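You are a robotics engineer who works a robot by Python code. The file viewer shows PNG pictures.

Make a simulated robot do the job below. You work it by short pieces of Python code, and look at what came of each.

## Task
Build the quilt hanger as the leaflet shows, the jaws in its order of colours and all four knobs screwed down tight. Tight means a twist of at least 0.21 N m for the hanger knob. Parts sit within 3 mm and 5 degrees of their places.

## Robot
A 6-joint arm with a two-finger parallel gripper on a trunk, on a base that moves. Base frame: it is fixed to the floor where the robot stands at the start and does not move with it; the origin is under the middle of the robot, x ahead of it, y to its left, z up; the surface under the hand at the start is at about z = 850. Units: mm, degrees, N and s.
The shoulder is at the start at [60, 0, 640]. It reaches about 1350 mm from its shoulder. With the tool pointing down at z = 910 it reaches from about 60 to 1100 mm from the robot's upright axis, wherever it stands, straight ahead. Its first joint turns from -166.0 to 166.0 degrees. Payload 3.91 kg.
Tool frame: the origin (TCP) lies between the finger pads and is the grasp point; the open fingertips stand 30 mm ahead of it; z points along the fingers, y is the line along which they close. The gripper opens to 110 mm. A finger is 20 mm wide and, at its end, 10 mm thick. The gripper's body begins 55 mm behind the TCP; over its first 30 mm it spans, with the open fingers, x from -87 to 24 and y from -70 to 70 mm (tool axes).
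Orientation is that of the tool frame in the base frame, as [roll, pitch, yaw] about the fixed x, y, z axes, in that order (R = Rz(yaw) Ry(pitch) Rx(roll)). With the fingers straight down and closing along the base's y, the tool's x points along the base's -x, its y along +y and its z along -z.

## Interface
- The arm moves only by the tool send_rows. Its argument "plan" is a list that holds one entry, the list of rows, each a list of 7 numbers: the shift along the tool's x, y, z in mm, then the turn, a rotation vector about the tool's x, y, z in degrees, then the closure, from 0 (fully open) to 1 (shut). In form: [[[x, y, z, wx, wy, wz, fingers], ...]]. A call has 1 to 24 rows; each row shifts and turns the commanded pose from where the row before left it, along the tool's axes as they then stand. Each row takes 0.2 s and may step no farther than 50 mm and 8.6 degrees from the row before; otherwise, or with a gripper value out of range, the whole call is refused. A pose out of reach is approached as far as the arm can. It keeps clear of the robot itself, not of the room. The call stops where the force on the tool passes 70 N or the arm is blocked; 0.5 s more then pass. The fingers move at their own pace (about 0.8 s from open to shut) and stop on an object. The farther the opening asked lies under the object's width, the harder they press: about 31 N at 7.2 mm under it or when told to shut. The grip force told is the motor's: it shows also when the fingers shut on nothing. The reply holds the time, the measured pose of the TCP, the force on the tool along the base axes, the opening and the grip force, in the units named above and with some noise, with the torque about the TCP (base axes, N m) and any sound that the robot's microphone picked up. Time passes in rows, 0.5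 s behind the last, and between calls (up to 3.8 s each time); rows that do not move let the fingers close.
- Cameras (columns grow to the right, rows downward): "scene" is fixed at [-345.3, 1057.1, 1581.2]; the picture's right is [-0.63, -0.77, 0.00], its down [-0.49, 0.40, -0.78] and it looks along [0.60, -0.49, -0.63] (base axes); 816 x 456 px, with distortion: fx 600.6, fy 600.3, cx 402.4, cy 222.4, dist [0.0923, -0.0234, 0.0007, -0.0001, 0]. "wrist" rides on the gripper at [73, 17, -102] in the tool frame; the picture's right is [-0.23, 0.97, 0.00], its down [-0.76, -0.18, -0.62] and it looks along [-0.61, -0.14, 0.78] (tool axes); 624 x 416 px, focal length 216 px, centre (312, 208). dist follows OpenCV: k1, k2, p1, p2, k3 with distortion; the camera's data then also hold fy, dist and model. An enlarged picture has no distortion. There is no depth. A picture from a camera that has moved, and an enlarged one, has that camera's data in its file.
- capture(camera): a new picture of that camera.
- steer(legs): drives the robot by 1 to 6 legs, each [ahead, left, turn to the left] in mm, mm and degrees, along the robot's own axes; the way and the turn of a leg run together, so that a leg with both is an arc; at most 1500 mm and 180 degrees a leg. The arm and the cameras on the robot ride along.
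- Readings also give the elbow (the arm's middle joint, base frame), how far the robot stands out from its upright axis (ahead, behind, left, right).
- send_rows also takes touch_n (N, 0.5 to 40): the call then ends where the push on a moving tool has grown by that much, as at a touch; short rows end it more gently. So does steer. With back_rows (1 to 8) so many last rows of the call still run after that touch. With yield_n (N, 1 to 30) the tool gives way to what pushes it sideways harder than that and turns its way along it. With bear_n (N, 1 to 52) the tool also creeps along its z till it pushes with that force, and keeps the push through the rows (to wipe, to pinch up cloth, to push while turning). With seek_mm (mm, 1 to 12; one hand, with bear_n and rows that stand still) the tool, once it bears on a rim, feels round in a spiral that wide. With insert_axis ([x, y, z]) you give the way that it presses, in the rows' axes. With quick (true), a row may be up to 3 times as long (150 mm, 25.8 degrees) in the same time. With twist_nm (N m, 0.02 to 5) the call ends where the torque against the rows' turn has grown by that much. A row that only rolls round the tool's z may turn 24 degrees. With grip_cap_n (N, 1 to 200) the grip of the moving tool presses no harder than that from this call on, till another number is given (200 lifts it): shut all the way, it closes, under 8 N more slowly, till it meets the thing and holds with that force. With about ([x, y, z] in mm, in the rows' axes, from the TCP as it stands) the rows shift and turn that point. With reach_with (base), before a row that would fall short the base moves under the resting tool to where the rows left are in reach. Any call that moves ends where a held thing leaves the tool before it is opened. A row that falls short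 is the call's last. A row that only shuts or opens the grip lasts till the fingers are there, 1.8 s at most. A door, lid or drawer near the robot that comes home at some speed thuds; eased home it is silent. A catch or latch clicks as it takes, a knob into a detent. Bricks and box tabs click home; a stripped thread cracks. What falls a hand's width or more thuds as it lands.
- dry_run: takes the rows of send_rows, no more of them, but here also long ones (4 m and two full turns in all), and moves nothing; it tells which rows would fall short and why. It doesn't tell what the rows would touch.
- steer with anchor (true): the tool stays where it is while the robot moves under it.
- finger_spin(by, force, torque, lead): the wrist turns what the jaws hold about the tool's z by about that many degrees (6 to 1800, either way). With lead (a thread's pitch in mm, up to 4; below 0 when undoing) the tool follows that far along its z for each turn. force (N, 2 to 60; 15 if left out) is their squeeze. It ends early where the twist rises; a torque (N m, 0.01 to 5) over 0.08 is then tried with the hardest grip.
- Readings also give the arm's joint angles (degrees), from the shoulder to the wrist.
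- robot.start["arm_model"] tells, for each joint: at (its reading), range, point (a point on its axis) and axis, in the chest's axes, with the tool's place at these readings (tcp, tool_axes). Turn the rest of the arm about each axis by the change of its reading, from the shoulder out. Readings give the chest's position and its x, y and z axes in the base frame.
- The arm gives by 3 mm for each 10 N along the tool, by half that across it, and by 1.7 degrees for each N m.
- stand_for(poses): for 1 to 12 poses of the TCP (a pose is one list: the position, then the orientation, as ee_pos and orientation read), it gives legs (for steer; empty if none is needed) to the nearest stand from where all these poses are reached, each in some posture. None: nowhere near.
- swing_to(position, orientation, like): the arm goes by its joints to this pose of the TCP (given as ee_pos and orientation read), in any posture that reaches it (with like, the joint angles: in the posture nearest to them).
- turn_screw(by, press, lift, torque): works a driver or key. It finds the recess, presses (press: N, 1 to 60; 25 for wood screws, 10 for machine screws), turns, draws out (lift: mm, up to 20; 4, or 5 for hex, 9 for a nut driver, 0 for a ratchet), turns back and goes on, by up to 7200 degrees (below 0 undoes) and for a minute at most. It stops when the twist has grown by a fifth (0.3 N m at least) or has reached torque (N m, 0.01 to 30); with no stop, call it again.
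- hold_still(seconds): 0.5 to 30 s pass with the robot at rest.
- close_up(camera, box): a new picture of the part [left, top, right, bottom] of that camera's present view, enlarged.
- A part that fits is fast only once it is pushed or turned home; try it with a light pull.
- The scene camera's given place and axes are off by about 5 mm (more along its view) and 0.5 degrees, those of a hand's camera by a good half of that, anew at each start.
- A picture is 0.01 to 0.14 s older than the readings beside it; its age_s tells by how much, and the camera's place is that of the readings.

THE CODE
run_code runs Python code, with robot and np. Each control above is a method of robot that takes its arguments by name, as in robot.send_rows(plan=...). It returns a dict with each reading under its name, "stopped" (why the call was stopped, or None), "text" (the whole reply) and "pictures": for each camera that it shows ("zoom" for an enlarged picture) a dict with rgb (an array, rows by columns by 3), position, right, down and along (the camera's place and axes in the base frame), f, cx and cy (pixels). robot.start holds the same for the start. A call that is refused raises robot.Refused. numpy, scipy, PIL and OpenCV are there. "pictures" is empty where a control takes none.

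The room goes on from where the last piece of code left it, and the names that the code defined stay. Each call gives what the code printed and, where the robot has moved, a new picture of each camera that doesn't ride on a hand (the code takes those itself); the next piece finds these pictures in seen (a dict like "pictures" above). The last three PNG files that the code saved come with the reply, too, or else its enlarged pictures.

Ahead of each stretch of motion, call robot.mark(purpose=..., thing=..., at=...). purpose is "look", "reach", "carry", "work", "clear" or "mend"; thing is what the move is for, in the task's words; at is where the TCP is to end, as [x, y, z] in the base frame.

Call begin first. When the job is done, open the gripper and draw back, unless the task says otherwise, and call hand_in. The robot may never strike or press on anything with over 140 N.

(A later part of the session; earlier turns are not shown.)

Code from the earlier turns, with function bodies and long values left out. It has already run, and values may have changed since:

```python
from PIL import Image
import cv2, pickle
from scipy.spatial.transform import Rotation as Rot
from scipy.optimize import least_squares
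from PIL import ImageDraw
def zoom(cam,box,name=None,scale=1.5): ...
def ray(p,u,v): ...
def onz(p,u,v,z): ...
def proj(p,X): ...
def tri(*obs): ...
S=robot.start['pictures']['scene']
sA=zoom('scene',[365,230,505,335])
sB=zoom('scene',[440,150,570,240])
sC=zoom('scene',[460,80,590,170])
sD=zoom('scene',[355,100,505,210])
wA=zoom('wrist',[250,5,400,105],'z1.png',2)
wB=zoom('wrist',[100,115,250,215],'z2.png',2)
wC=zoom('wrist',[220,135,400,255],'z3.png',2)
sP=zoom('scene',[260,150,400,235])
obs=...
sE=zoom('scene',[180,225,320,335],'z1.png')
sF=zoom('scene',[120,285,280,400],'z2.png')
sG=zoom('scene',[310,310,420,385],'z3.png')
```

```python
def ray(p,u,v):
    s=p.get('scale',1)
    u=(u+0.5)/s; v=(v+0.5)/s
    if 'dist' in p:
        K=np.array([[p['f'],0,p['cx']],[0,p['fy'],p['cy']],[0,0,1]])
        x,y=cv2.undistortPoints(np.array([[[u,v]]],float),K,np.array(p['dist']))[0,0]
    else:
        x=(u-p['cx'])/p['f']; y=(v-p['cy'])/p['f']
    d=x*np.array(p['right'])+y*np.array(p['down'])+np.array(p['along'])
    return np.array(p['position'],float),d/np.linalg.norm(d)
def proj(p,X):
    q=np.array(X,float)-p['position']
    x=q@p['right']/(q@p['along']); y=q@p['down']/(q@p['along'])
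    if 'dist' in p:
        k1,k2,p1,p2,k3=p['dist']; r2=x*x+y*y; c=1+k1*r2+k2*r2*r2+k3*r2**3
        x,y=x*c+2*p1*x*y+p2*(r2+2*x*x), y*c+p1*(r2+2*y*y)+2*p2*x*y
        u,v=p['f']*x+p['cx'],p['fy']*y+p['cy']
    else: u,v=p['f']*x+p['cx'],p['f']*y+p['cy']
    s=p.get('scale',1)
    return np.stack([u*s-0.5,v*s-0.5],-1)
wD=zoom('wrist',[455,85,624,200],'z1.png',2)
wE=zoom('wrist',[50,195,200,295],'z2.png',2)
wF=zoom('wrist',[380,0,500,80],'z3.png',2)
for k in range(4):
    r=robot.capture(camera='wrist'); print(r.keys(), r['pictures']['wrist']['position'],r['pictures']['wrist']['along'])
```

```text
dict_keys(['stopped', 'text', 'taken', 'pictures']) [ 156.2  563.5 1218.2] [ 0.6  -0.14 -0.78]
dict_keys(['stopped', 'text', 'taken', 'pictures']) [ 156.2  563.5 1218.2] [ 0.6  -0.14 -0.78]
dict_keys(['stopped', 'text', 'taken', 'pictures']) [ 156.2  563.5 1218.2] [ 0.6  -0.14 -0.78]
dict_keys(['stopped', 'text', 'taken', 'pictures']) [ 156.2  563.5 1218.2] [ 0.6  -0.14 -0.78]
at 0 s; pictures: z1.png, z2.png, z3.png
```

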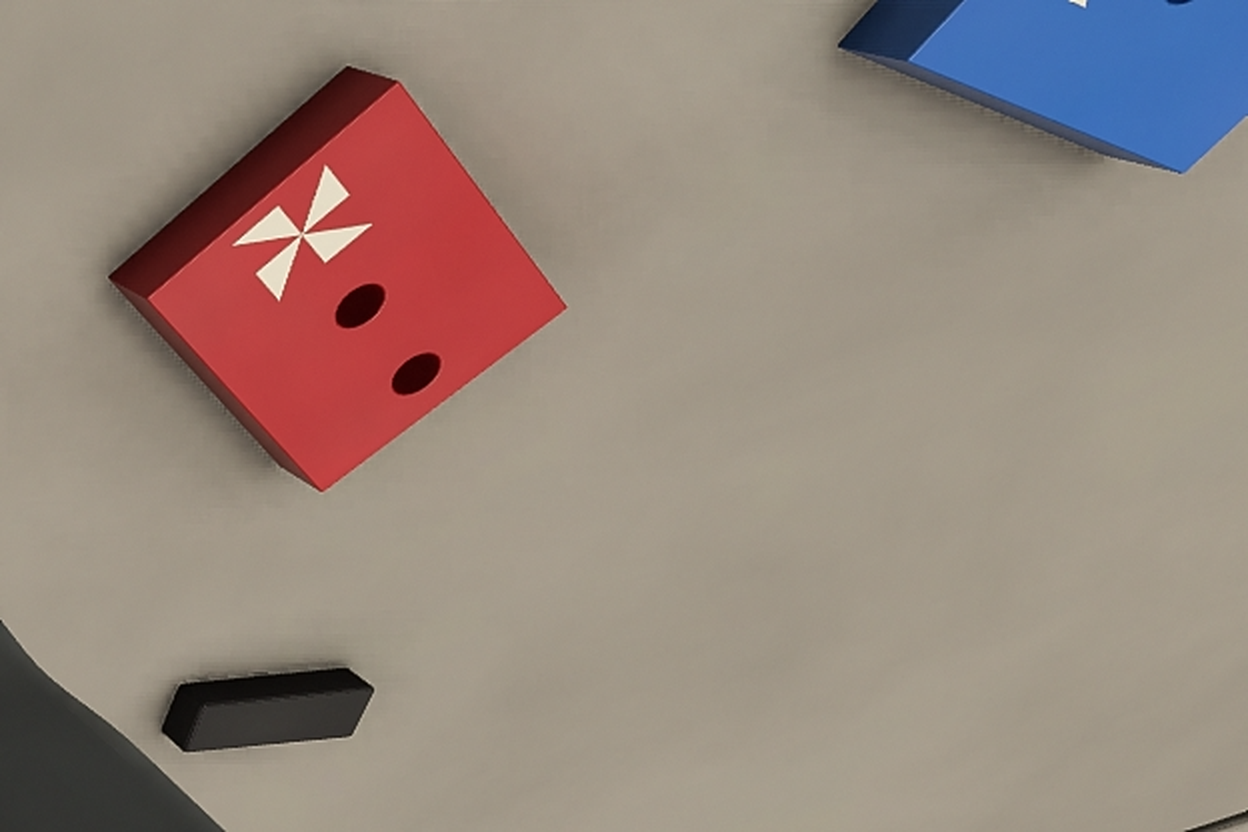

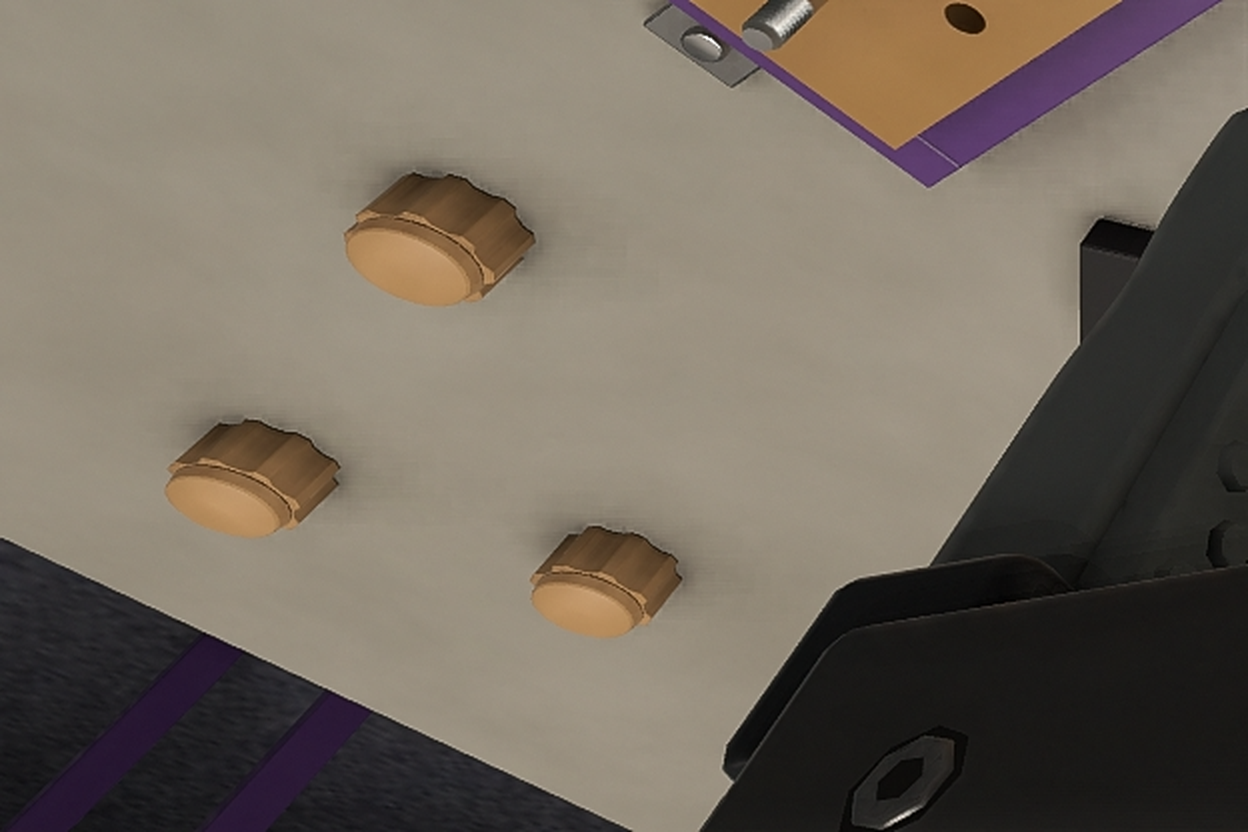

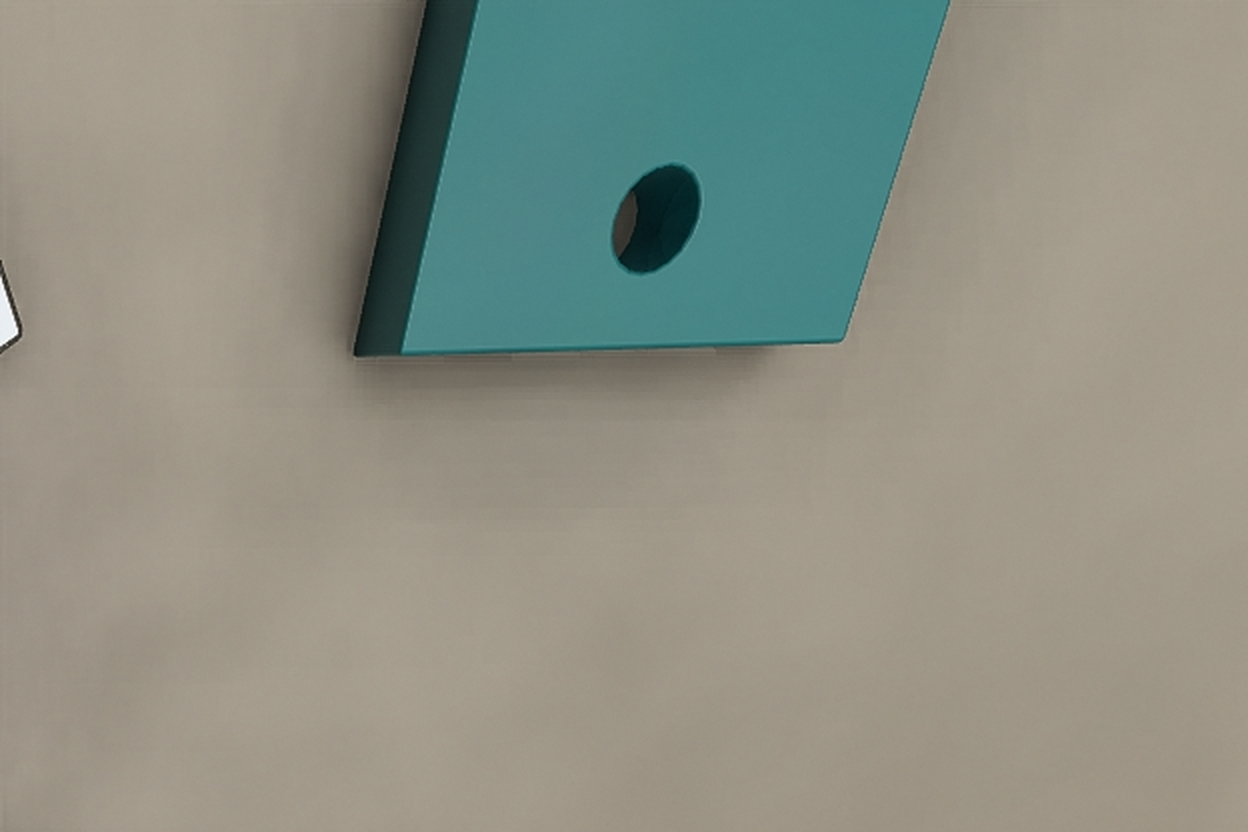

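```python
for p in (sA,sB,sC,sD,sE,sF,sG,sP): p['view']='S'
for p in (wA,wB,wC,wD,wE,wF): p['view']='w0'
obs.update({
'redmid':[(sE,560,505),(wD,360,305)],'redend':[(sE,466,491),(wD,416,373)],'redstar':[(sE,655,519),(wD,302,234)],
'redc1':[(sE,741,453),(wD,149,299)],'redc1b':[(sE,748,492),(wD,108,277)],'redc2':[(sE,669,604),(wD,399,82)],'redc2b':[(sE,678,644),(wD,348,66)],
'redc3':[(sE,383,562),(wD,567,307)],'redc4':[(sE,465,414),(wD,322,492)],
'bluc1':[(sF,567,367),(wD,910,62)],'bluc1b':[(sF,580,405),(wD,838,46)],'bluc4':[(sF,250,406),(wD,1183,173)],
'tealend':[(sG,512,213),(wF,656,218)],'tealc1':[(sG,629,113),(wF,402,353)],'tealc2':[(sG,340,222),(wF,845,342)],
'yelend':[(sE,1151,91),(wC,1028,287)],
'knobA':[(sC,830,428),(wE,410,267)],'knobB':[(sC,936,209),(wE,224,506)],'knobC':[(sC,646,192),(wE,585,610)],
})
levels={'bar':['hole1','hole3','hole4','barc1','barc2','barc3','barc4'],'stud':['stud1top','stud2top','stud3top','stud4top'],
'jaw':['yelmid','yelstar','yelend','redmid','redend','redstar','redc1','redc2','redc3','redc4','bluc1','bluc4','tealend','tealc1','tealc2'],
'table':['rackb','redc1b','redc2b','bluc1b'],'pin':['pin1','pin3','pin4'],'knob':['knobA','knobB','knobC']}
CAL={'S':np.zeros(6),'W':np.zeros(6)}
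def corr(p,c):
    R=np.array([p['right'],p['down'],p['along']],float).T
    U,_,Vt=np.linalg.svd(R);R=U@Vt
    q=dict(p); q['position']=np.array(p['position'],float)+R@c[:3]
    R=R@Rot.from_rotvec(np.radians(c[3:])).as_matrix()
    q['right'],q['down'],q['along']=R.T
    return q
def C(p):
    return corr(p,CAL['S'] if p.get('view')=='S' or p.get('cam')=='scene' or 'dist' in p else CAL['W'])
def bundle(obs,levels,tz=(850,4),extra=None):
    names=list(obs); L=list(levels)
    X0=np.array([tri(*[(C(p),u,v) for p,u,v in obs[k]])[0] for k in names])
    x0=np.r_[CAL['S'],CAL['W'],[np.mean([X0[names.index(k)][2] for k in levels[l]]) for l in L],X0.ravel()]
    def f(x):
        r=[x[:3]/[4,4,7],x[3:6]/0.45,x[6:9]/2.5,x[9:12]/0.3]
        Z=x[12:12+len(L)];X=x[12+len(L):].reshape(-1,3);cc={}
        for k,P in zip(names,X):
            for p,u,v in obs[k]:
                if id(p) not in cc: cc[id(p)]=corr(p,x[:6] if p['view']=='S' else x[6:12])
                r.append((proj(cc[id(p)],P)-[u,v])/(4 if k.startswith('knob') else 1.5))
        for l,z in zip(L,Z):
            r.append([(X[names.index(k)][2]-z)/0.15 for k in levels[l]])
        r.append([(Z[L.index('table')]-tz[0])/tz[1]])
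        return np.concatenate(r)
    s=least_squares(f,x0,loss='soft_l1')
    x=s.x; cov=np.linalg.inv(s.jac.T@s.jac)
    print('cost',s.cost,'S',x[:6],'W',x[6:12]);print('sd',np.sqrt(np.diag(cov))[:12+len(L)]);print(dict(zip(L,x[12:12+len(L)].round(1))))
    CAL['S']=x[:6].copy();CAL['W']=x[6:12].copy()
    return dict(zip(names,x[12+len(L):].reshape(-1,3))),dict(zip(L,x[12:12+len(L)]))
PT,LV=bundle(obs,levels)
for k in PT: print(k,PT[k],[ (proj(C(p),PT[k])-[u,v]).round(1) for p,u,v in obs[k]])
```

```text
cost 9.057015350472788 S [ 0.46 -4.08 -2.46  0.12 -0.2  -0.46] W [ 0.37 -1.1   0.74  0.05 -0.06  0.22]
sd [3.07 3.14 6.36 0.11 0.19 0.18 2.35 2.62 2.29 0.15 0.16 0.21 3.   2.86 3.01 3.09 3.22 4.18]
{'bar': np.float64(873.4), 'stud': np.float64(912.5), 'jaw': np.float64(865.6), 'table': np.float64(850.3), 'pin': np.float64(888.9), 'knob': np.float64(869.0)}
hole1 [214.72 572.67 873.43] [array([0.3, 1.4]), array([-0. ,  0.4])]
hole3 [290.4  344.88 873.41] [array([0. , 0.3]), array([-0. ,  0.2])]
hole4 [328.29 230.93 873.41] [array([0.3, 0. ]), array([0.2, 0.1])]
stud1top [189.99 564.46 912.48] [array([ 0.4, -0.1]), array([0.2, 0.1])]
stud2top [227.79 450.72 912.49] [array([1. , 0.2]), array([0.5, 0.3])]
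stud3top [265.51 337.05 912.48] [array([ 0.9, -0.4]), array([ 0.6, -0. ])]
stud4top [303.09 223.59 912.48] [array([-0.1, -0.2]), array([-0. , -0.1])]
barc1 [214.34 624.93 873.42] [array([-1.6,  0.1]), array([-0.7, -0.3])]
barc2 [134.71 598.45 873.38] [array([-0.2, -0.9]), array([ 0. , -0.2])]
barc3 [358.96 188.59 873.4 ] [array([-0.5, -0.7]), array([-0.2, -0.6])]
barc4 [279.47 162.6  873.39] [array([-1.1, -0. ]), array([-0.6, -0.1])]
yelmid [361.37 599.45 865.62] [array([0.1, 0.8]), array([-0.1,  0.5])]
yelstar [345.23 579.27 865.62] [array([0.4, 0.8]), array([0.1, 0.6])]
pin1 [446.35 475.42 888.87] [array([0.4, 0.1]), array([0.3, 0.2])]
pin3 [478.   380.69 888.87] [array([0.1, 0.2]), array([0.1, 0.2])]
pin4 [493.66 333.1  888.87] [array([-0.5,  0.1]), array([-0.4, -0.1])]
rackc [421.17 494.49 866.29] [array([-0.1, -0.1]), array([-0.1, -0.1])]
rackb [422.48 493.93 850.33] [array([-0.1,  0.7]), array([-0.3,  0.4])]
redmid [336.66 833.6  865.61] [array([0.4, 0.5]), array([0.2, 0.5])]
redend [356.43 850.56 865.62] [array([0.5, 0.9]), array([0.2, 0.7])]
redstar [316.99 816.74 865.63] [array([-0.4,  0.1]), array([-0.4, -0.2])]
redc1 [324.07 787.54 865.62] [array([-0.9, -0.3]), array([-0.6, -0.6])]
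redc1b [324.13 787.31 850.31] [array([ 0.3, -0. ]), array([0.3, 0.2])]
redc2 [289.08 827.86 865.6 ] [array([-0.5, -1.1]), array([-0.1, -0.7])]
redc2b [288.97 827.85 850.31] [array([-0.6, -1. ]), array([-0.3, -0.7])]
redc3 [347.59 878.34 865.6 ] [array([-0.2, -0.6]), array([-0. , -0.4])]
redc4 [382.84 837.89 865.6 ] [array([ 0.3, -0.3]), array([0.3, 0.1])]
bluc1 [309.02 927.3  865.64] [array([-1. , -0.1]), array([-0.7, -0.6])]
bluc1b [308.87 927.03 850.33] [array([-0.1,  0.2]), array([-0.1, -0. ])]
bluc4 [346.95 994.59 865.59] [array([0.7, 0.2]), array([0.5, 0.6])]
tealend [178.38 725.33 865.62] [array([1.8, 0.9]), array([0.6, 0.8])]
tealc1 [184.31 696.78 865.62] [array([-0.1,  0.2]), array([-0.1,  0. ])]
tealc2 [195.67 749.18 865.57] [array([-0.5, -1.4]), array([-0. , -0.5])]
yelend [378.09 619.4  865.61] [array([0., 0.]), array([-0.,  0.])]
knobA [366.82  32.38 869.04] [array([ 0.2, -1.1]), array([ 0.4, -0.8])]
knobB [ 435.41 -102.43  869.05] [array([ 0.6, -0.3]), array([ 0.5, -0.2])]
knobC [503.12 -36.71 869.04] [array([-0.7, -1. ]), array([-0.3, -1. ])]
at 0 s; pictures: none, as the robot has not moved
```

```python
ZT=850.3;ZB=873.4
def P(p,u,v,z): return onz(C(p),u,v,z)
def height(p,top,bot,zb):
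    B=P(p,*bot,zb);o,d=ray(C(p),*top);t=((B[:2]-o[:2])@d[:2])/(d[:2]@d[:2]);return (o+t*d)[2]-zb
print('table edge',[P(S,u,v,ZT) for u,v in [(636,109),(520,282),(392,455),(470,67)]])
print('edge z',P(sA,1223,190,ZT),P(sA,872,678,ZT),P(sB,1223,222,ZT),P(sB,900,678,ZT))
print('leaflet base',P(sE,840,93,ZT),P(sD,522,268,ZT))
print('pad h',height(sE,(773,275),(777,302),ZT),height(sE,(253,343),(260,371),ZT),height(sB,(283,153),(285,184),ZT))
for n,p,c in [('A',sE,[(738,254),(854,177),(887,197),(773,276)]),('B',sE,[(236,314),(386,256),(403,285),(253,344)]),('C',sB,[(255,130),(375,86),(405,106),(285,153)]),('D',sC,[(262,507),(313,505),(339,581),(285,584)])]:
    Q=np.array([P(p,*q,ZT+12) for q in c]);print(n,Q.mean(0),np.linalg.norm(Q-np.roll(Q,1,0),axis=1),Q[:,:2].ravel())
Q=np.array([P(wA,*q,ZB+2) for q in [(312,394),(582,177),(655,338),(391,536)]]);print('frame1',Q.mean(0),np.linalg.norm(Q-np.roll(Q,1,0),axis=1))
Q=np.array([P(wA,*q,ZB+1) for q in [(327,397),(573,203),(638,334),(395,513)]]);print('frame1 inner',Q.mean(0),np.linalg.norm(Q-np.roll(Q,1,0),axis=1))
print('hole d',np.linalg.norm(P(wA,616,684,ZB)-P(wA,670,683,ZB)),np.linalg.norm(P(sA,466,283,ZB)-P(sA,500,283,ZB)))
print('jaw hole d',np.linalg.norm(P(sG,484,213,865.6)-P(sG,541,213,865.6)),np.linalg.norm(P(sG,545,322,865.6)-P(sG,604,322,865.6)))
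print('stud d',np.linalg.norm(P(sA,557,235,905)-P(sA,588,235,905)))
print('pin d',np.linalg.norm(P(sP,980,290,883)-P(sP,1011,290,883)),np.linalg.norm(P(sP,961,315,878)-P(sP,1032,315,878)))
for n,p,c in [('teal',sG,[(574,322),(512,213),(639,433)]),('blue',sF,[(391,471),(282,485),(499,457)])]:
    print(n,[P(p,*q,865.6) for q in c])
print('washer',P(sD,686,240,866),P(sD,876,68,866),np.linalg.norm(P(sD,843,68,866)-P(sD,909,68,866)))
print('knobD',P(sC,309,124,869),np.linalg.norm(P(sC,767,470,858)-P(sC,885,470,858)))
s1=zoom('scene',[420,100,500,155],'z1.png');s2=zoom('scene',[360,160,440,210],'z2.png');s3=zoom('scene',[340,0,520,160],'z3.png')
```

```text
table edge [array([ 342.42, -251.72,  850.3 ]), array([103.36, 428.41, 850.3 ]), array([ -8.4 , 797.23, 850.3 ]), array([ 779.87, -103.39,  850.3 ])]
edge z [132.94 371.7  850.3 ] [ 67.92 571.32 850.3 ] [227.72  87.56 850.3 ] [153.51 311.22 850.3 ]
leaflet base [451.41 684.   850.3 ] [565.21 278.57 850.3 ]
pad h 10.470040814857839 10.702846950530443 10.54874252069294
A [392.72 725.67 862.3 ] [14.45 43.04 13.71 42.96] [395.72 748.39 403.45 706.05 390.07 703.07 381.63 745.19]
B [452.13 848.39 862.3 ] [14.18 42.95 14.04 42.71] [461.25 869.08 457.06 826.33 443.1  827.82 447.13 870.34]
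C [410.9  261.82 862.3 ] [13.94 43.07 12.93 43.74] [420.07 282.74 415.12 239.96 402.2  240.51 406.19 284.07]
D [427.74 197.45 862.3 ] [42.17 15.42 41.73 16.03] [449.28 191.79 440.57 179.06 406.21 202.74 414.9  216.21]
frame1 [166.38 556.74 875.4 ] [21.77 48.44 22.   48.45]
frame1 inner [166.29 556.55 874.4 ] [18.07 44.22 18.46 44.33]
hole d 9.12518424815344 8.930271831237054
jaw hole d 9.66485331983203 9.809626574511855
stud d 7.891733890603494
pin d 7.7827307971448185 17.828165520080546
teal [array([153.14, 731.01, 865.6 ]), array([178.74, 725.45, 865.6 ]), array([127.87, 736.21, 865.6 ])]
blue [array([305.26, 974.88, 865.6 ]), array([317.96, 997.53, 865.6 ]), array([292.61, 952.25, 865.6 ])]
washer [522.95 234.98 866.  ] [573.66  88.04 866.  ] 26.32543870902141
knobD [605.87  16.56 869.  ] 36.000424229021895
at 0 s; pictures: z1.png, z2.png, z3.png
```

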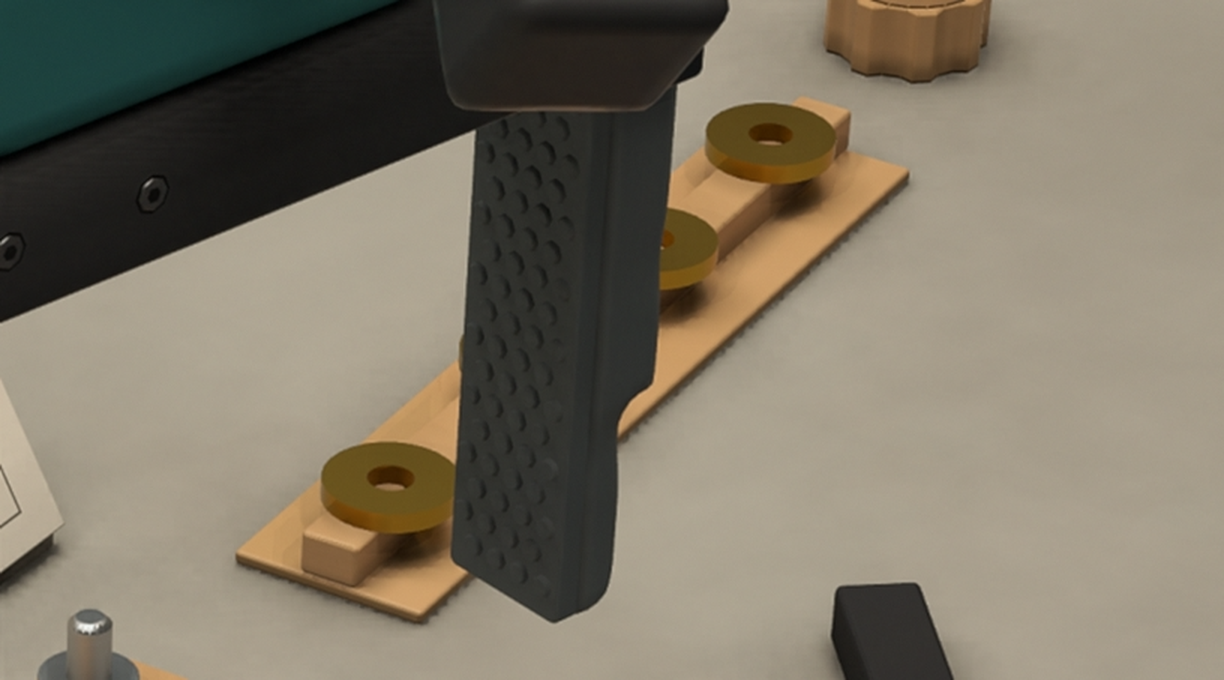

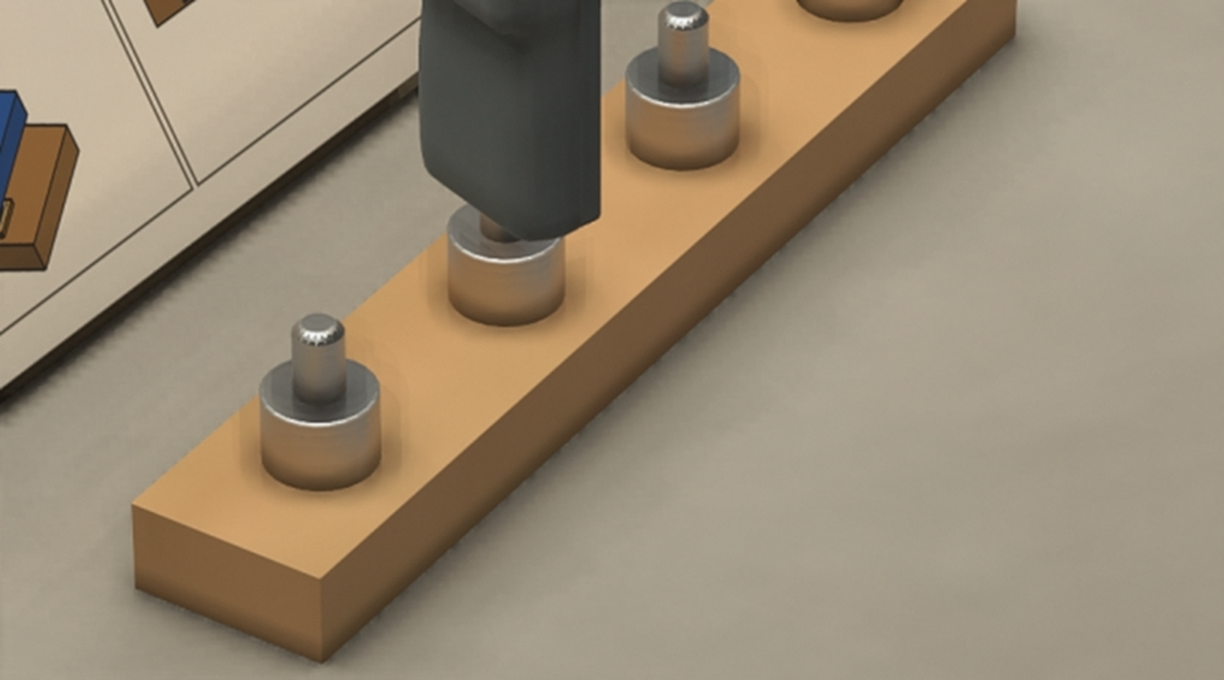

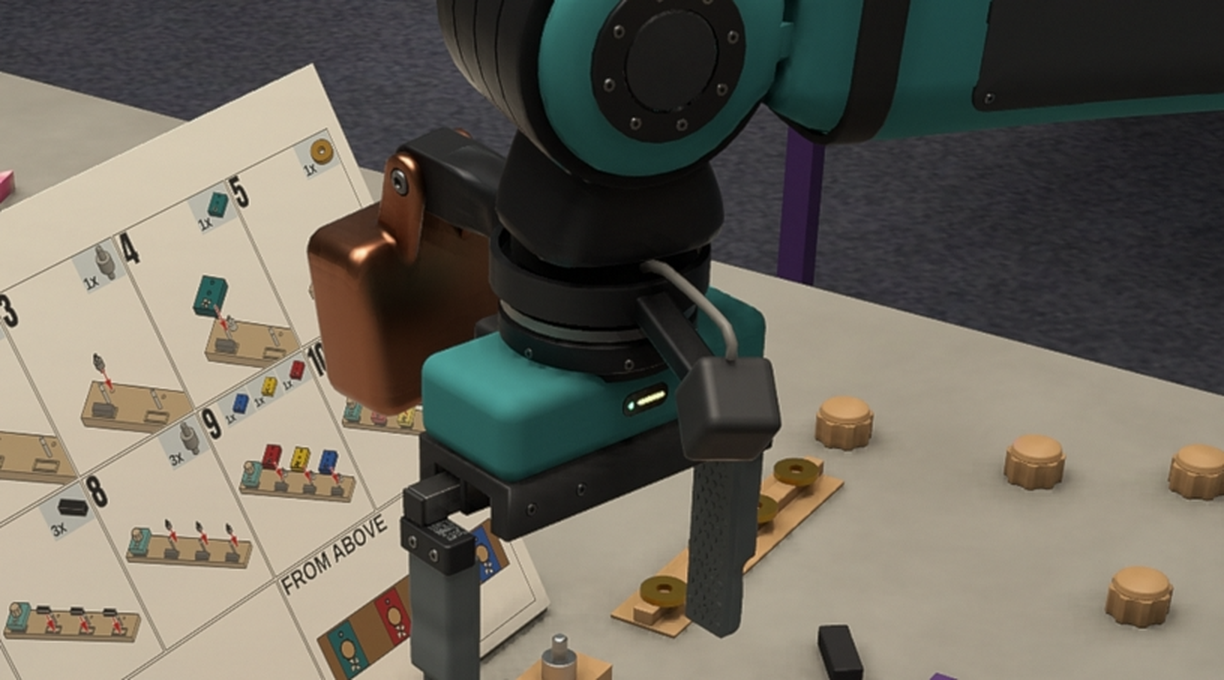

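```python
bdir=PT['stud4top']-PT['stud1top'];bdir[2]=0;print(np.linalg.norm(bdir)/3);bdir/=np.linalg.norm(bdir)
ndir=np.array([-bdir[1],bdir[0],0]);print('n',ndir,np.degrees(np.arctan2(ndir[1],ndir[0])))
BL=P(sE,840,90,ZT+2);BR=P(sD,522,266,ZT+2);e=(BR-BL)/np.linalg.norm(BR-BL);m=np.array([-e[1],e[0],0])
for B,px in [(BL,(205,88)),(BR,(360,15))]:
    s=least_squares(lambda x:proj(C(S),B+x[0]*m+[0,0,x[1]])-px,[100,200]);print('leaflet top',B,s.x,np.degrees(np.arctan2(*s.x)),B+s.x[0]*m)
def pose(r): return np.array(r['ee_pos'],float),Rot.from_euler('xyz',r['orientation'],degrees=True).as_matrix()
p0,R0=pose(robot.start)
im=Image.fromarray(s3['rgb']).resize((1224,680));d=ImageDraw.Draw(im)
def box(d,p,lo,hi,T,col):
    import itertools
    c=[np.array(x) for x in itertools.product(*zip(lo,hi))]
    for a in c:
        for b in c:
            if (a!=b).sum()==1: d.line([tuple(proj(p,T[0]+T[1]@a)),tuple(proj(p,T[0]+T[1]@b))],fill=col)
box(d,C(s3),[-87,-70,-85],[24,70,-55],(p0,R0),'red');box(d,C(s3),[-10,55,0],[10,65,30],(p0,R0),'yellow');box(d,C(s3),[-10,-65,0],[10,-55,30],(p0,R0),'yellow')
box(d,C(s3),[-100,-35,-150],[-55,35,-70],(p0,R0),'lime')
im.save('z1.png')
zoom('scene',[560,0,816,400],'z2.png',1)
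E0=np.array([132.9,371.7,850]);ne=np.array([0.949,0.315,0])
def clear(sh,X):
    v=np.array([X[0]-sh[0],X[1]-sh[1]]);r=np.linalg.norm(v);h=X[2]+205-640;D=np.hypot(r,h)
    if D>1144: return -1
    el=np.arctan2(h,r)+np.arccos((595**2+D*D-549**2)/(2*595*D))
    a=np.array([np.cos(el)*(v/r)@ne[:2],np.sin(el)]);a/=np.linalg.norm(a)
    return ((E0[:2]-sh)@ne[:2])*a[1]-210*a[0]
tg={'blue':(305,975,885),'padB':(452,848,882),'red':(337,834,885),'knobB':(435,-102,885),'knobD':(606,17,885),'w4':(574,88,890),'pin1':(446,475,900),'st3':(265,337,930)}
for sft in [(0,0),(-65,190),(-80,240),(-95,285),(-110,330)]:
    sh=np.array([60,0.])+sft;print(sft,{k:int(clear(sh,v)) for k,v in tg.items()})
```

```text
119.71183008807441
n [0.95 0.31 0.  ] 18.355528246661827
leaflet top [450.45 684.3  852.3 ] [146.01 262.49] 29.084924221470178 [591.05 723.7  852.3 ]
leaflet top [563.82 279.78 852.3 ] [147.75 262.04] 29.415977136135723 [706.08 319.65 852.3 ]
(0, 0) {'blue': 39, 'padB': 55, 'red': 94, 'knobB': 225, 'knobD': 180, 'w4': 189, 'pin1': 162, 'st3': 223}
(-65, 190) {'blue': 102, 'padB': 99, 'red': 132, 'knobB': 188, 'knobD': 155, 'w4': 169, 'pin1': 188, 'st3': 255}
(-80, 240) {'blue': 111, 'padB': 107, 'red': 139, 'knobB': 178, 'knobD': 146, 'w4': 161, 'pin1': 190, 'st3': 256}
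(-95, 285) {'blue': 120, 'padB': 114, 'red': 147, 'knobB': 171, 'knobD': 139, 'w4': 154, 'pin1': 192, 'st3': 255}
(-110, 330) {'blue': 127, 'padB': 120, 'red': 154, 'knobB': 164, 'knobD': 131, 'w4': 146, 'pin1': 192, 'st3': 251}
at 0 s; pictures: z1.png, z2.png
```

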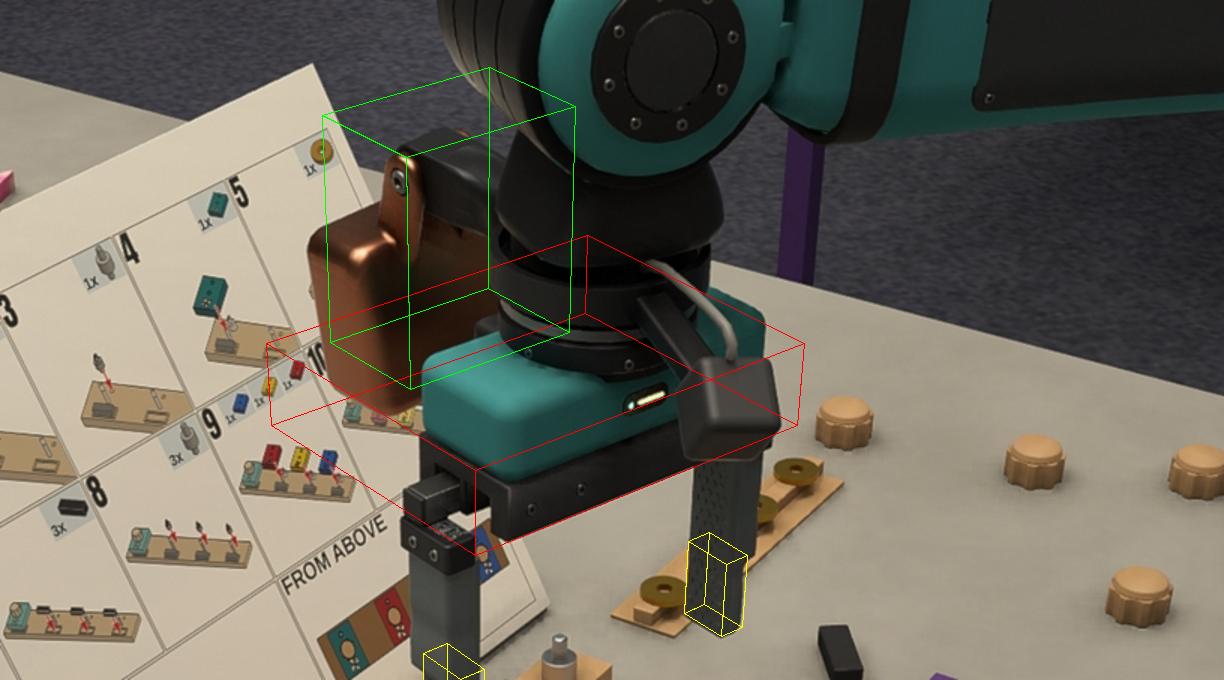

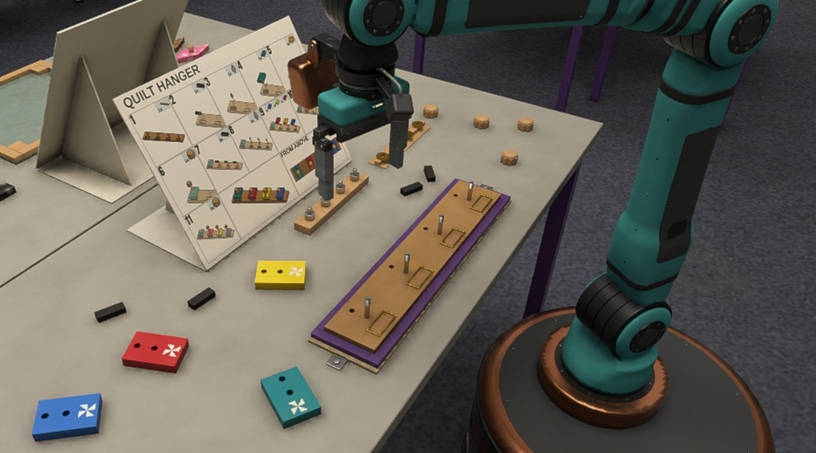

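```python
def draw(p,name,polys=(),pts=(),cal=True):
    s=p.get('scale',1);im=Image.fromarray(p['rgb']);im=im.resize((int(round(im.width*s)),int(round(im.height*s))),Image.LANCZOS)
    d=ImageDraw.Draw(im);q=C(p) if cal else p
    for Q,col in polys:
        uv=proj(q,np.array(Q));d.line([tuple(a) for a in uv],fill=col)
    for X,col in pts:
        u,v=proj(q,X);d.line([(u-5,v),(u+5,v)],fill=col);d.line([(u,v-5),(u,v+5)],fill=col)
    im.save(name)
def fpoly(T,op):
    return [([T[0]+T[1]@np.array(a) for a in [(10,s*op/2,-20),(10,s*op/2,30),(-10,s*op/2,30),(-10,s*op/2,-20)]],'red') for s in(1,-1)]
f1=zoom('wrist',[170,170,290,250],None,2);f2=zoom('wrist',[360,130,480,210],None,2)
draw(f1,'z1.png',fpoly((p0,R0),110.1));draw(f2,'z2.png',fpoly((p0,R0),110.1))
W0=robot.start['pictures']['wrist']
print(R0.T@(W0['position']-p0),R0.T@W0['right'],R0.T@W0['down'],R0.T@W0['along'])
```

```text
[  74.18   17.56 -102.31] [-0.23  0.97  0.  ] [-0.76 -0.18 -0.62] [-0.61 -0.14  0.78]
at 0 s; pictures: z1.png, z2.png
```

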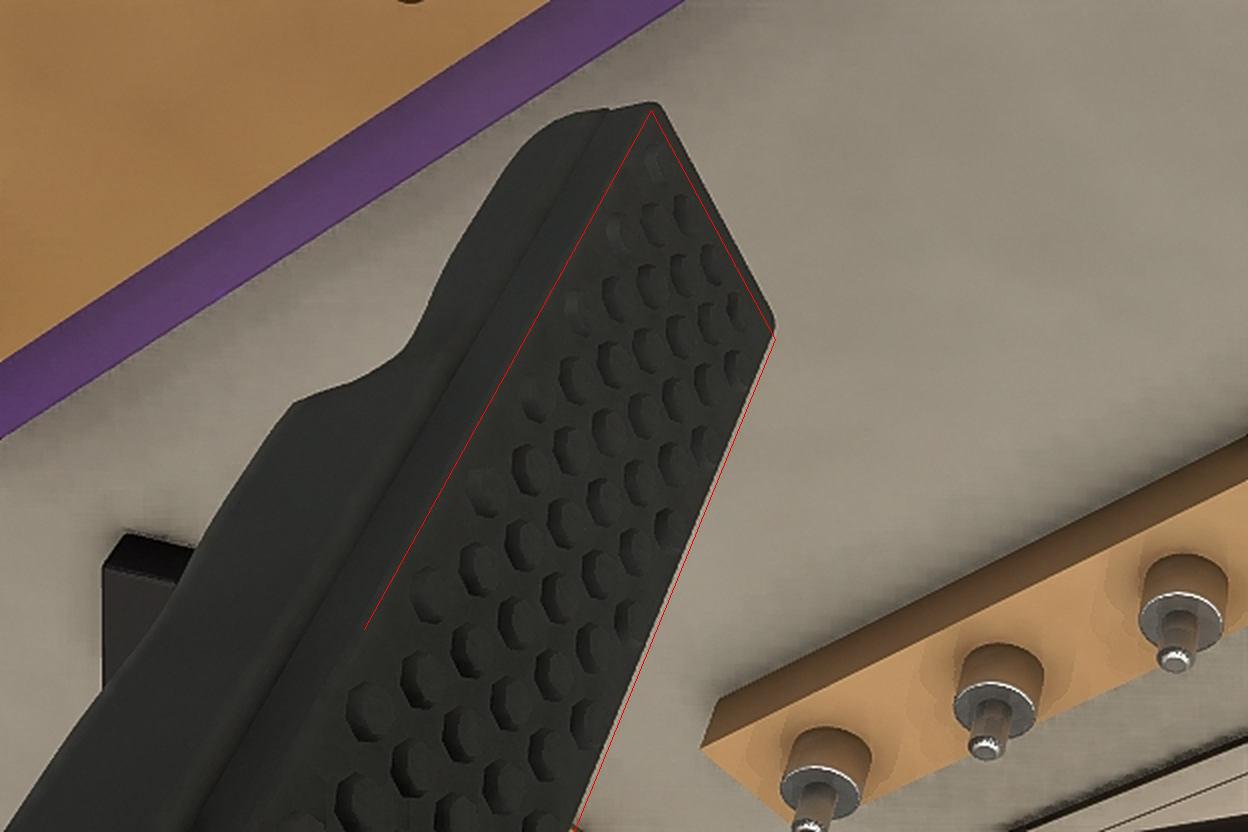

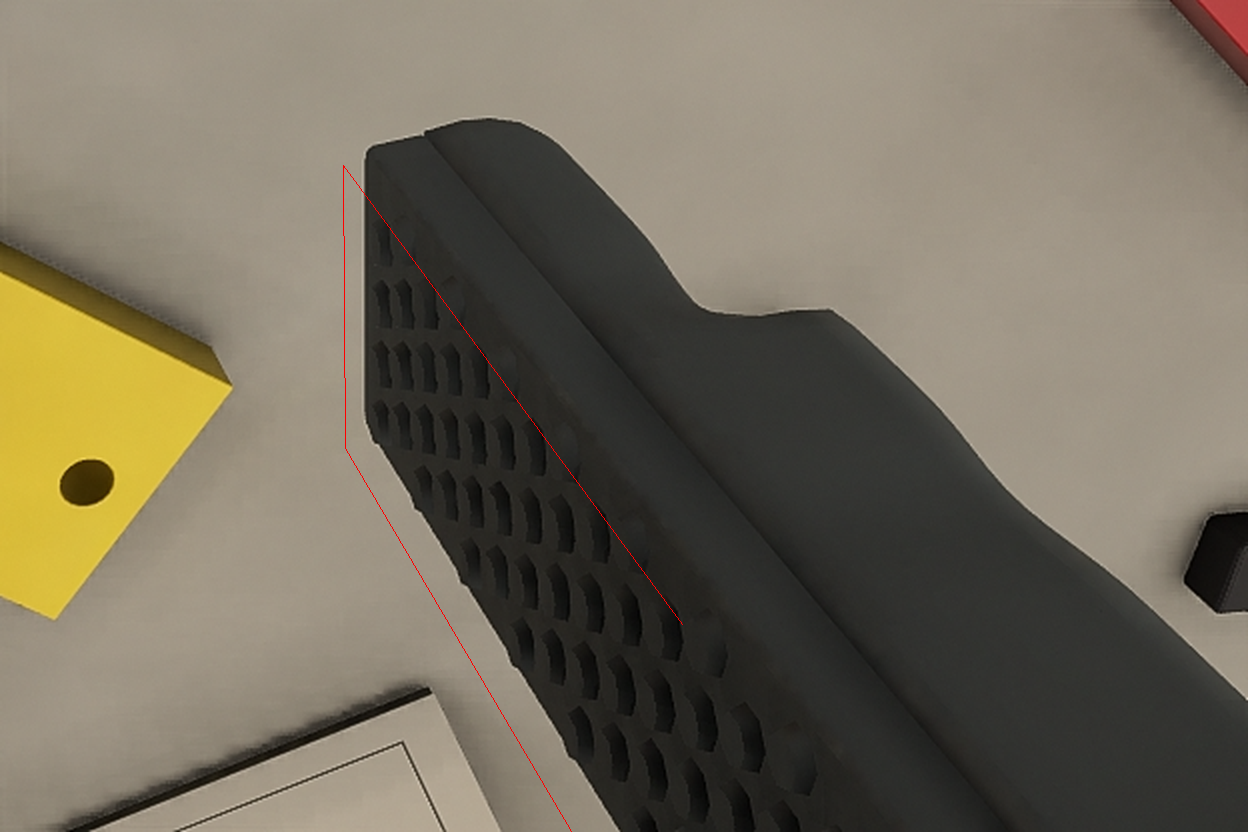

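```python
LOG=[];ST={'r':robot.start,'c':0.0}
def upd(r,show=True):
    ST['r']=r;LOG.append(r)
    if show: print('t',r['t'],'pos',r['ee_pos'],'ori',r['orientation'],'F',r['contact_force'],'T',r['ft_torque'],'op',r['opening'],'gf',r['grip_force'],'stop:',r['stopped'])
    return r
robot.mark(purpose='reach',thing='pad',at=[110,836,1116])
r=upd(robot.steer(legs=[[-120,290,0]]));print(r['text']);print(r['pictures'].keys())
w=robot.capture(camera='wrist')['pictures']['wrist'];p,R=pose(r)
print(R.T@(w['position']-p),R.T@w['right'],R.T@w['down'],R.T@w['along'])
Image.fromarray(w['rgb']).resize((1248,832),Image.LANCZOS).save('z1.png')
```

```text
t 2.1 pos [109.8, 834.0, 1116.4] ori [179.8, -0.2, 179.9] F [-0.3, 0.0, 0.2] T [0.04, 0.01, 0.03] op 110.1 gf 0.1 stop: None
t: 2.1
ee_pos: [109.8, 834.0, 1116.4]
orientation: [179.8, -0.2, 179.9]
contact_force: [-0.3, 0.0, 0.2]
ft_torque: [0.04, 0.01, 0.03]
opening: 110.1
grip_force: 0.1
joint angles: [-72.6, -1.8, 0.0, 87.4, 0.1, 94.3, 72.7]
elbow: [-55.7, 314.9, 1232.0]
robot x, y, heading: [-125.3, 287.8, -0.0]
stands out: [356.0, 305.0, 616.0, 305.0]
chest position: [-59.3, 288.6, 639.9]
chest axes: [[1.0, -0.0003, -0.0016], [0.0003, 1.0, -0.0015], [0.0016, 0.0015, 1.0]]
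dict_keys([])
[  72.79   17.83 -102.28] [-0.23  0.97  0.  ] [-0.76 -0.18 -0.62] [-0.61 -0.14  0.78]
at 2 s; pictures: scene, z1.png
```

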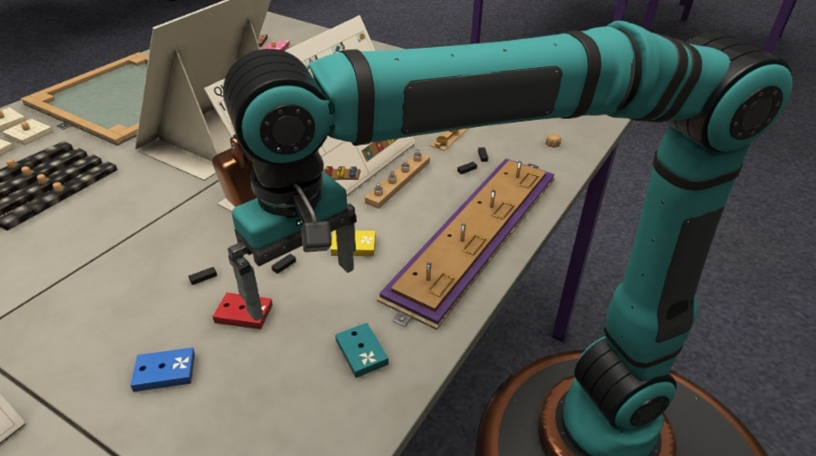

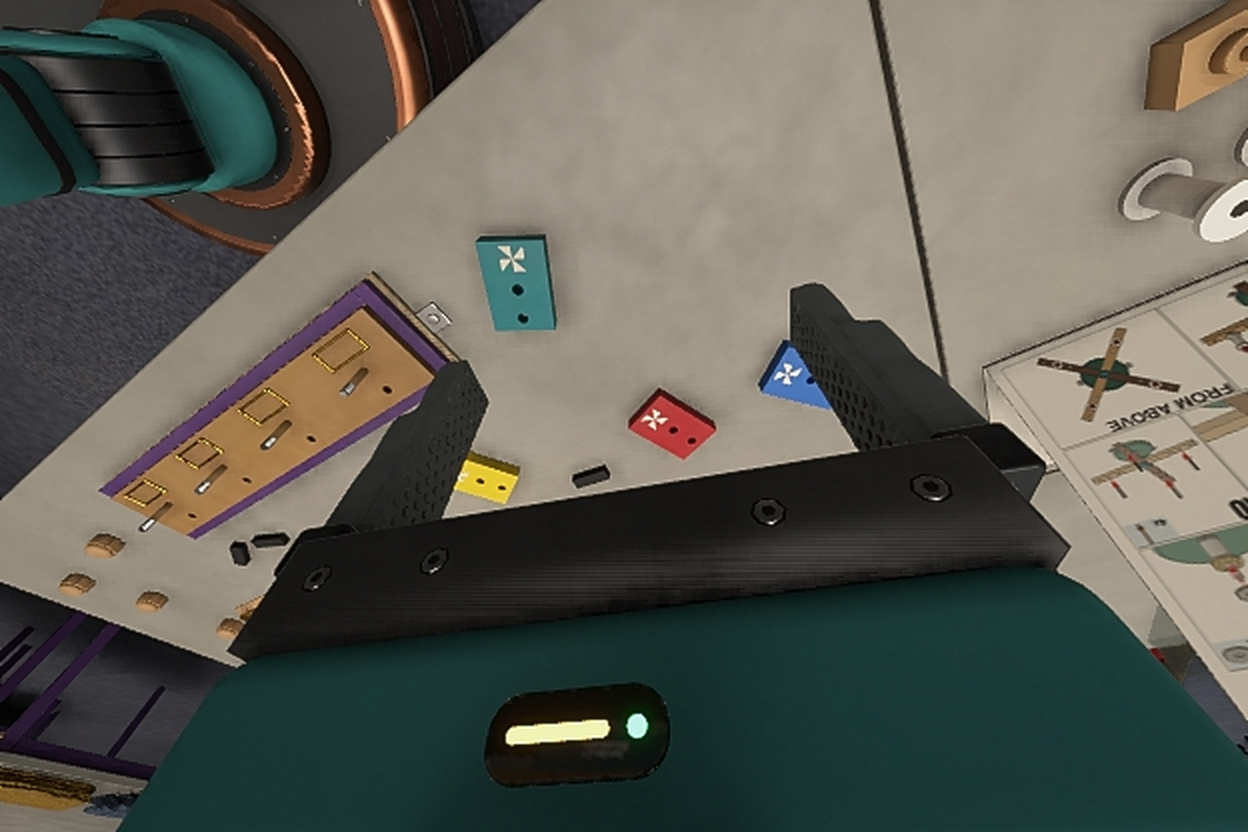

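```python
SIZE={'wrist':(624,416),'scene':(816,456)}
def full(cam):
    p=dict(robot.capture(camera=cam)['pictures'][cam]);p['cam']=cam;p['view']='S' if cam=='scene' else 'w%d'%len(LOG);return p
def zat(cam,X,mag=6,name=None,scale=None,F=None):
    F=F or full(cam);W,H=SIZE[cam];u,v=proj(C(F),X);w,h=W/mag,H/mag
    u=np.clip(u,w/2,W-w/2);v=np.clip(v,h/2,H-h/2)
    z=zoom(cam,[u-w/2,v-h/2,u+w/2,v+h/2],name,scale or (2 if cam=='wrist' else 1.5));z['view']=F['view'];return z
from scipy.ndimage import map_coordinates,gaussian_filter
def samp(p,X,q=None):
    q=q or C(p);uv=(proj(q,X)+0.5)/p.get('scale',1)-0.5
    im=p['rgb'].astype(float)
    return np.stack([map_coordinates(im[...,k],[uv[...,1],uv[...,0]],order=1,mode='nearest') for k in range(3)],-1)
def ortho(p,c,half,res=0.1,ax=None):
    ax=ax if ax is not None else (np.array([1.,0,0]),np.array([0,1.,0]))
    hx,hy=(half,half) if np.isscalar(half) else half
    gx=np.arange(-hx,hx+1e-6,res);gy=np.arange(hy,-hy-1e-6,-res);A,B=np.meshgrid(gx,gy)
    X=np.array(c,float)+A[...,None]*ax[0]+B[...,None]*ax[1]
    return samp(p,X),X
def circ(p,c,r,search=4,arc=(0,360),sign=1,ret=False):
    """centre of a level circle of about radius r at height c[2]; sign=1 dark inside, -1 bright inside, 0 any"""
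    q=C(p);th=np.radians(np.linspace(*arc,72,endpoint=False));U=np.c_[np.cos(th),np.sin(th),0*th];c=np.array(c,float)
    def g(a,b):
        return np.linalg.norm(a-b,axis=-1) if sign==0 else sign*(a-b).sum(-1)/(0.5*(a+b).sum(-1)+30)
    gs=np.arange(-search,search+.01,0.4);D=np.array([(a,b,0) for a in gs for b in gs])
    sc=g(samp(p,c+D[:,None]+U*(r+0.7),q),samp(p,c+D[:,None]+U*(r-0.7),q))
    sc=np.sqrt(np.maximum(sc,0)).mean(1);c=c+D[sc.argmax()]
    for it in range(2):
        rr=np.arange(r-1.0,r+1.01,0.04);L=c+U[:,None]*rr[None,:,None]
        G=np.linalg.norm(samp(p,L+U[:,None]*0.15,q)-samp(p,L-U[:,None]*0.15,q),axis=-1) if sign==0 else sign*(samp(p,L+U[:,None]*0.15,q)-samp(p,L-U[:,None]*0.15,q)).sum(-1)
        G=gaussian_filter(G,(0,2));E=c+U*rr[G.argmax(1)][:,None]
        s=least_squares(lambda x:np.linalg.norm(E[:,:2]-x[:2],axis=1)-x[2],[c[0],c[1],r],loss='cauchy',f_scale=0.1)
        c=np.r_[s.x[:2],c[2]];r=s.x[2]
    return c,r,float(np.median(np.abs(s.fun)))
PT['hole2']=(PT['hole1']+PT['hole3'])/2
PT['tealmid']=np.array([153.14,731.01,865.6]);PT['blumid']=np.array([305.26,974.88,865.6]);PT['bluend']=np.array([317.96,997.53,865.6])
def addhole(k,cam,r,F=None,search=4):
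    z=zat(cam,PT[k],F=F);c,rr,e=circ(z,PT[k],r,search);print(k,cam,c-PT[k],round(rr,2),round(e,3))
    if e<0.12: obs.setdefault(k,[]).append((z,*proj(C(z),c)))
    return z
F=full('wrist')
for k in ['hole1','hole2','hole3','hole4']: addhole(k,'wrist',4.5,F)
for k in ['tealmid','tealend','redmid','redend','yelmid','yelend']: addhole(k,'wrist',4.85,F)
for k,zz in [('hole2',sB),('tealmid',sG)]:
    c,rr,e=circ(zz,PT[k],4.6);print(k,c-PT[k],rr,e);obs[k].append((zz,*proj(C(zz),c)))
levels['bar'].append('hole2');levels['jaw'].append('tealmid')
g1=zat('wrist',PT['stud1top'],4,'z1.png',F=F);g2=zat('wrist',PT['redmid'],4,'z2.png',F=F)
draw(g1,'z1.png',pts=[(PT[k],'red') for k in PT]);draw(g2,'z2.png',pts=[(PT[k],'lime') for k in PT])
```

```text
hole1 wrist [1.79 1.39 0.  ] 4.44 0.042
hole2 wrist [1.69 1.49 0.  ] 4.41 0.049
hole3 wrist [1.61 1.55 0.  ] 4.41 0.071
hole4 wrist [1.5  1.73 0.  ] 4.36 0.078
tealmid wrist [1.51 1.33 0.  ] 4.88 0.037
tealend wrist [1.69 1.56 0.  ] 4.87 0.037
redmid wrist [1.79 1.29 0.  ] 4.83 0.042
redend wrist [1.8  1.28 0.  ] 4.85 0.047
yelmid wrist [1.75 1.38 0.  ] 4.8 0.047
yelend wrist [1.62 1.43 0.  ] 4.77 0.044
hole2 [ 0.19 -0.13  0.  ] 4.3614071061083095 0.04095000596797016
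tealmid [ 0.06 -0.1   0.  ] 4.805129678096417 0.037905866239705155
at 2 s; pictures: z1.png, z2.png
```

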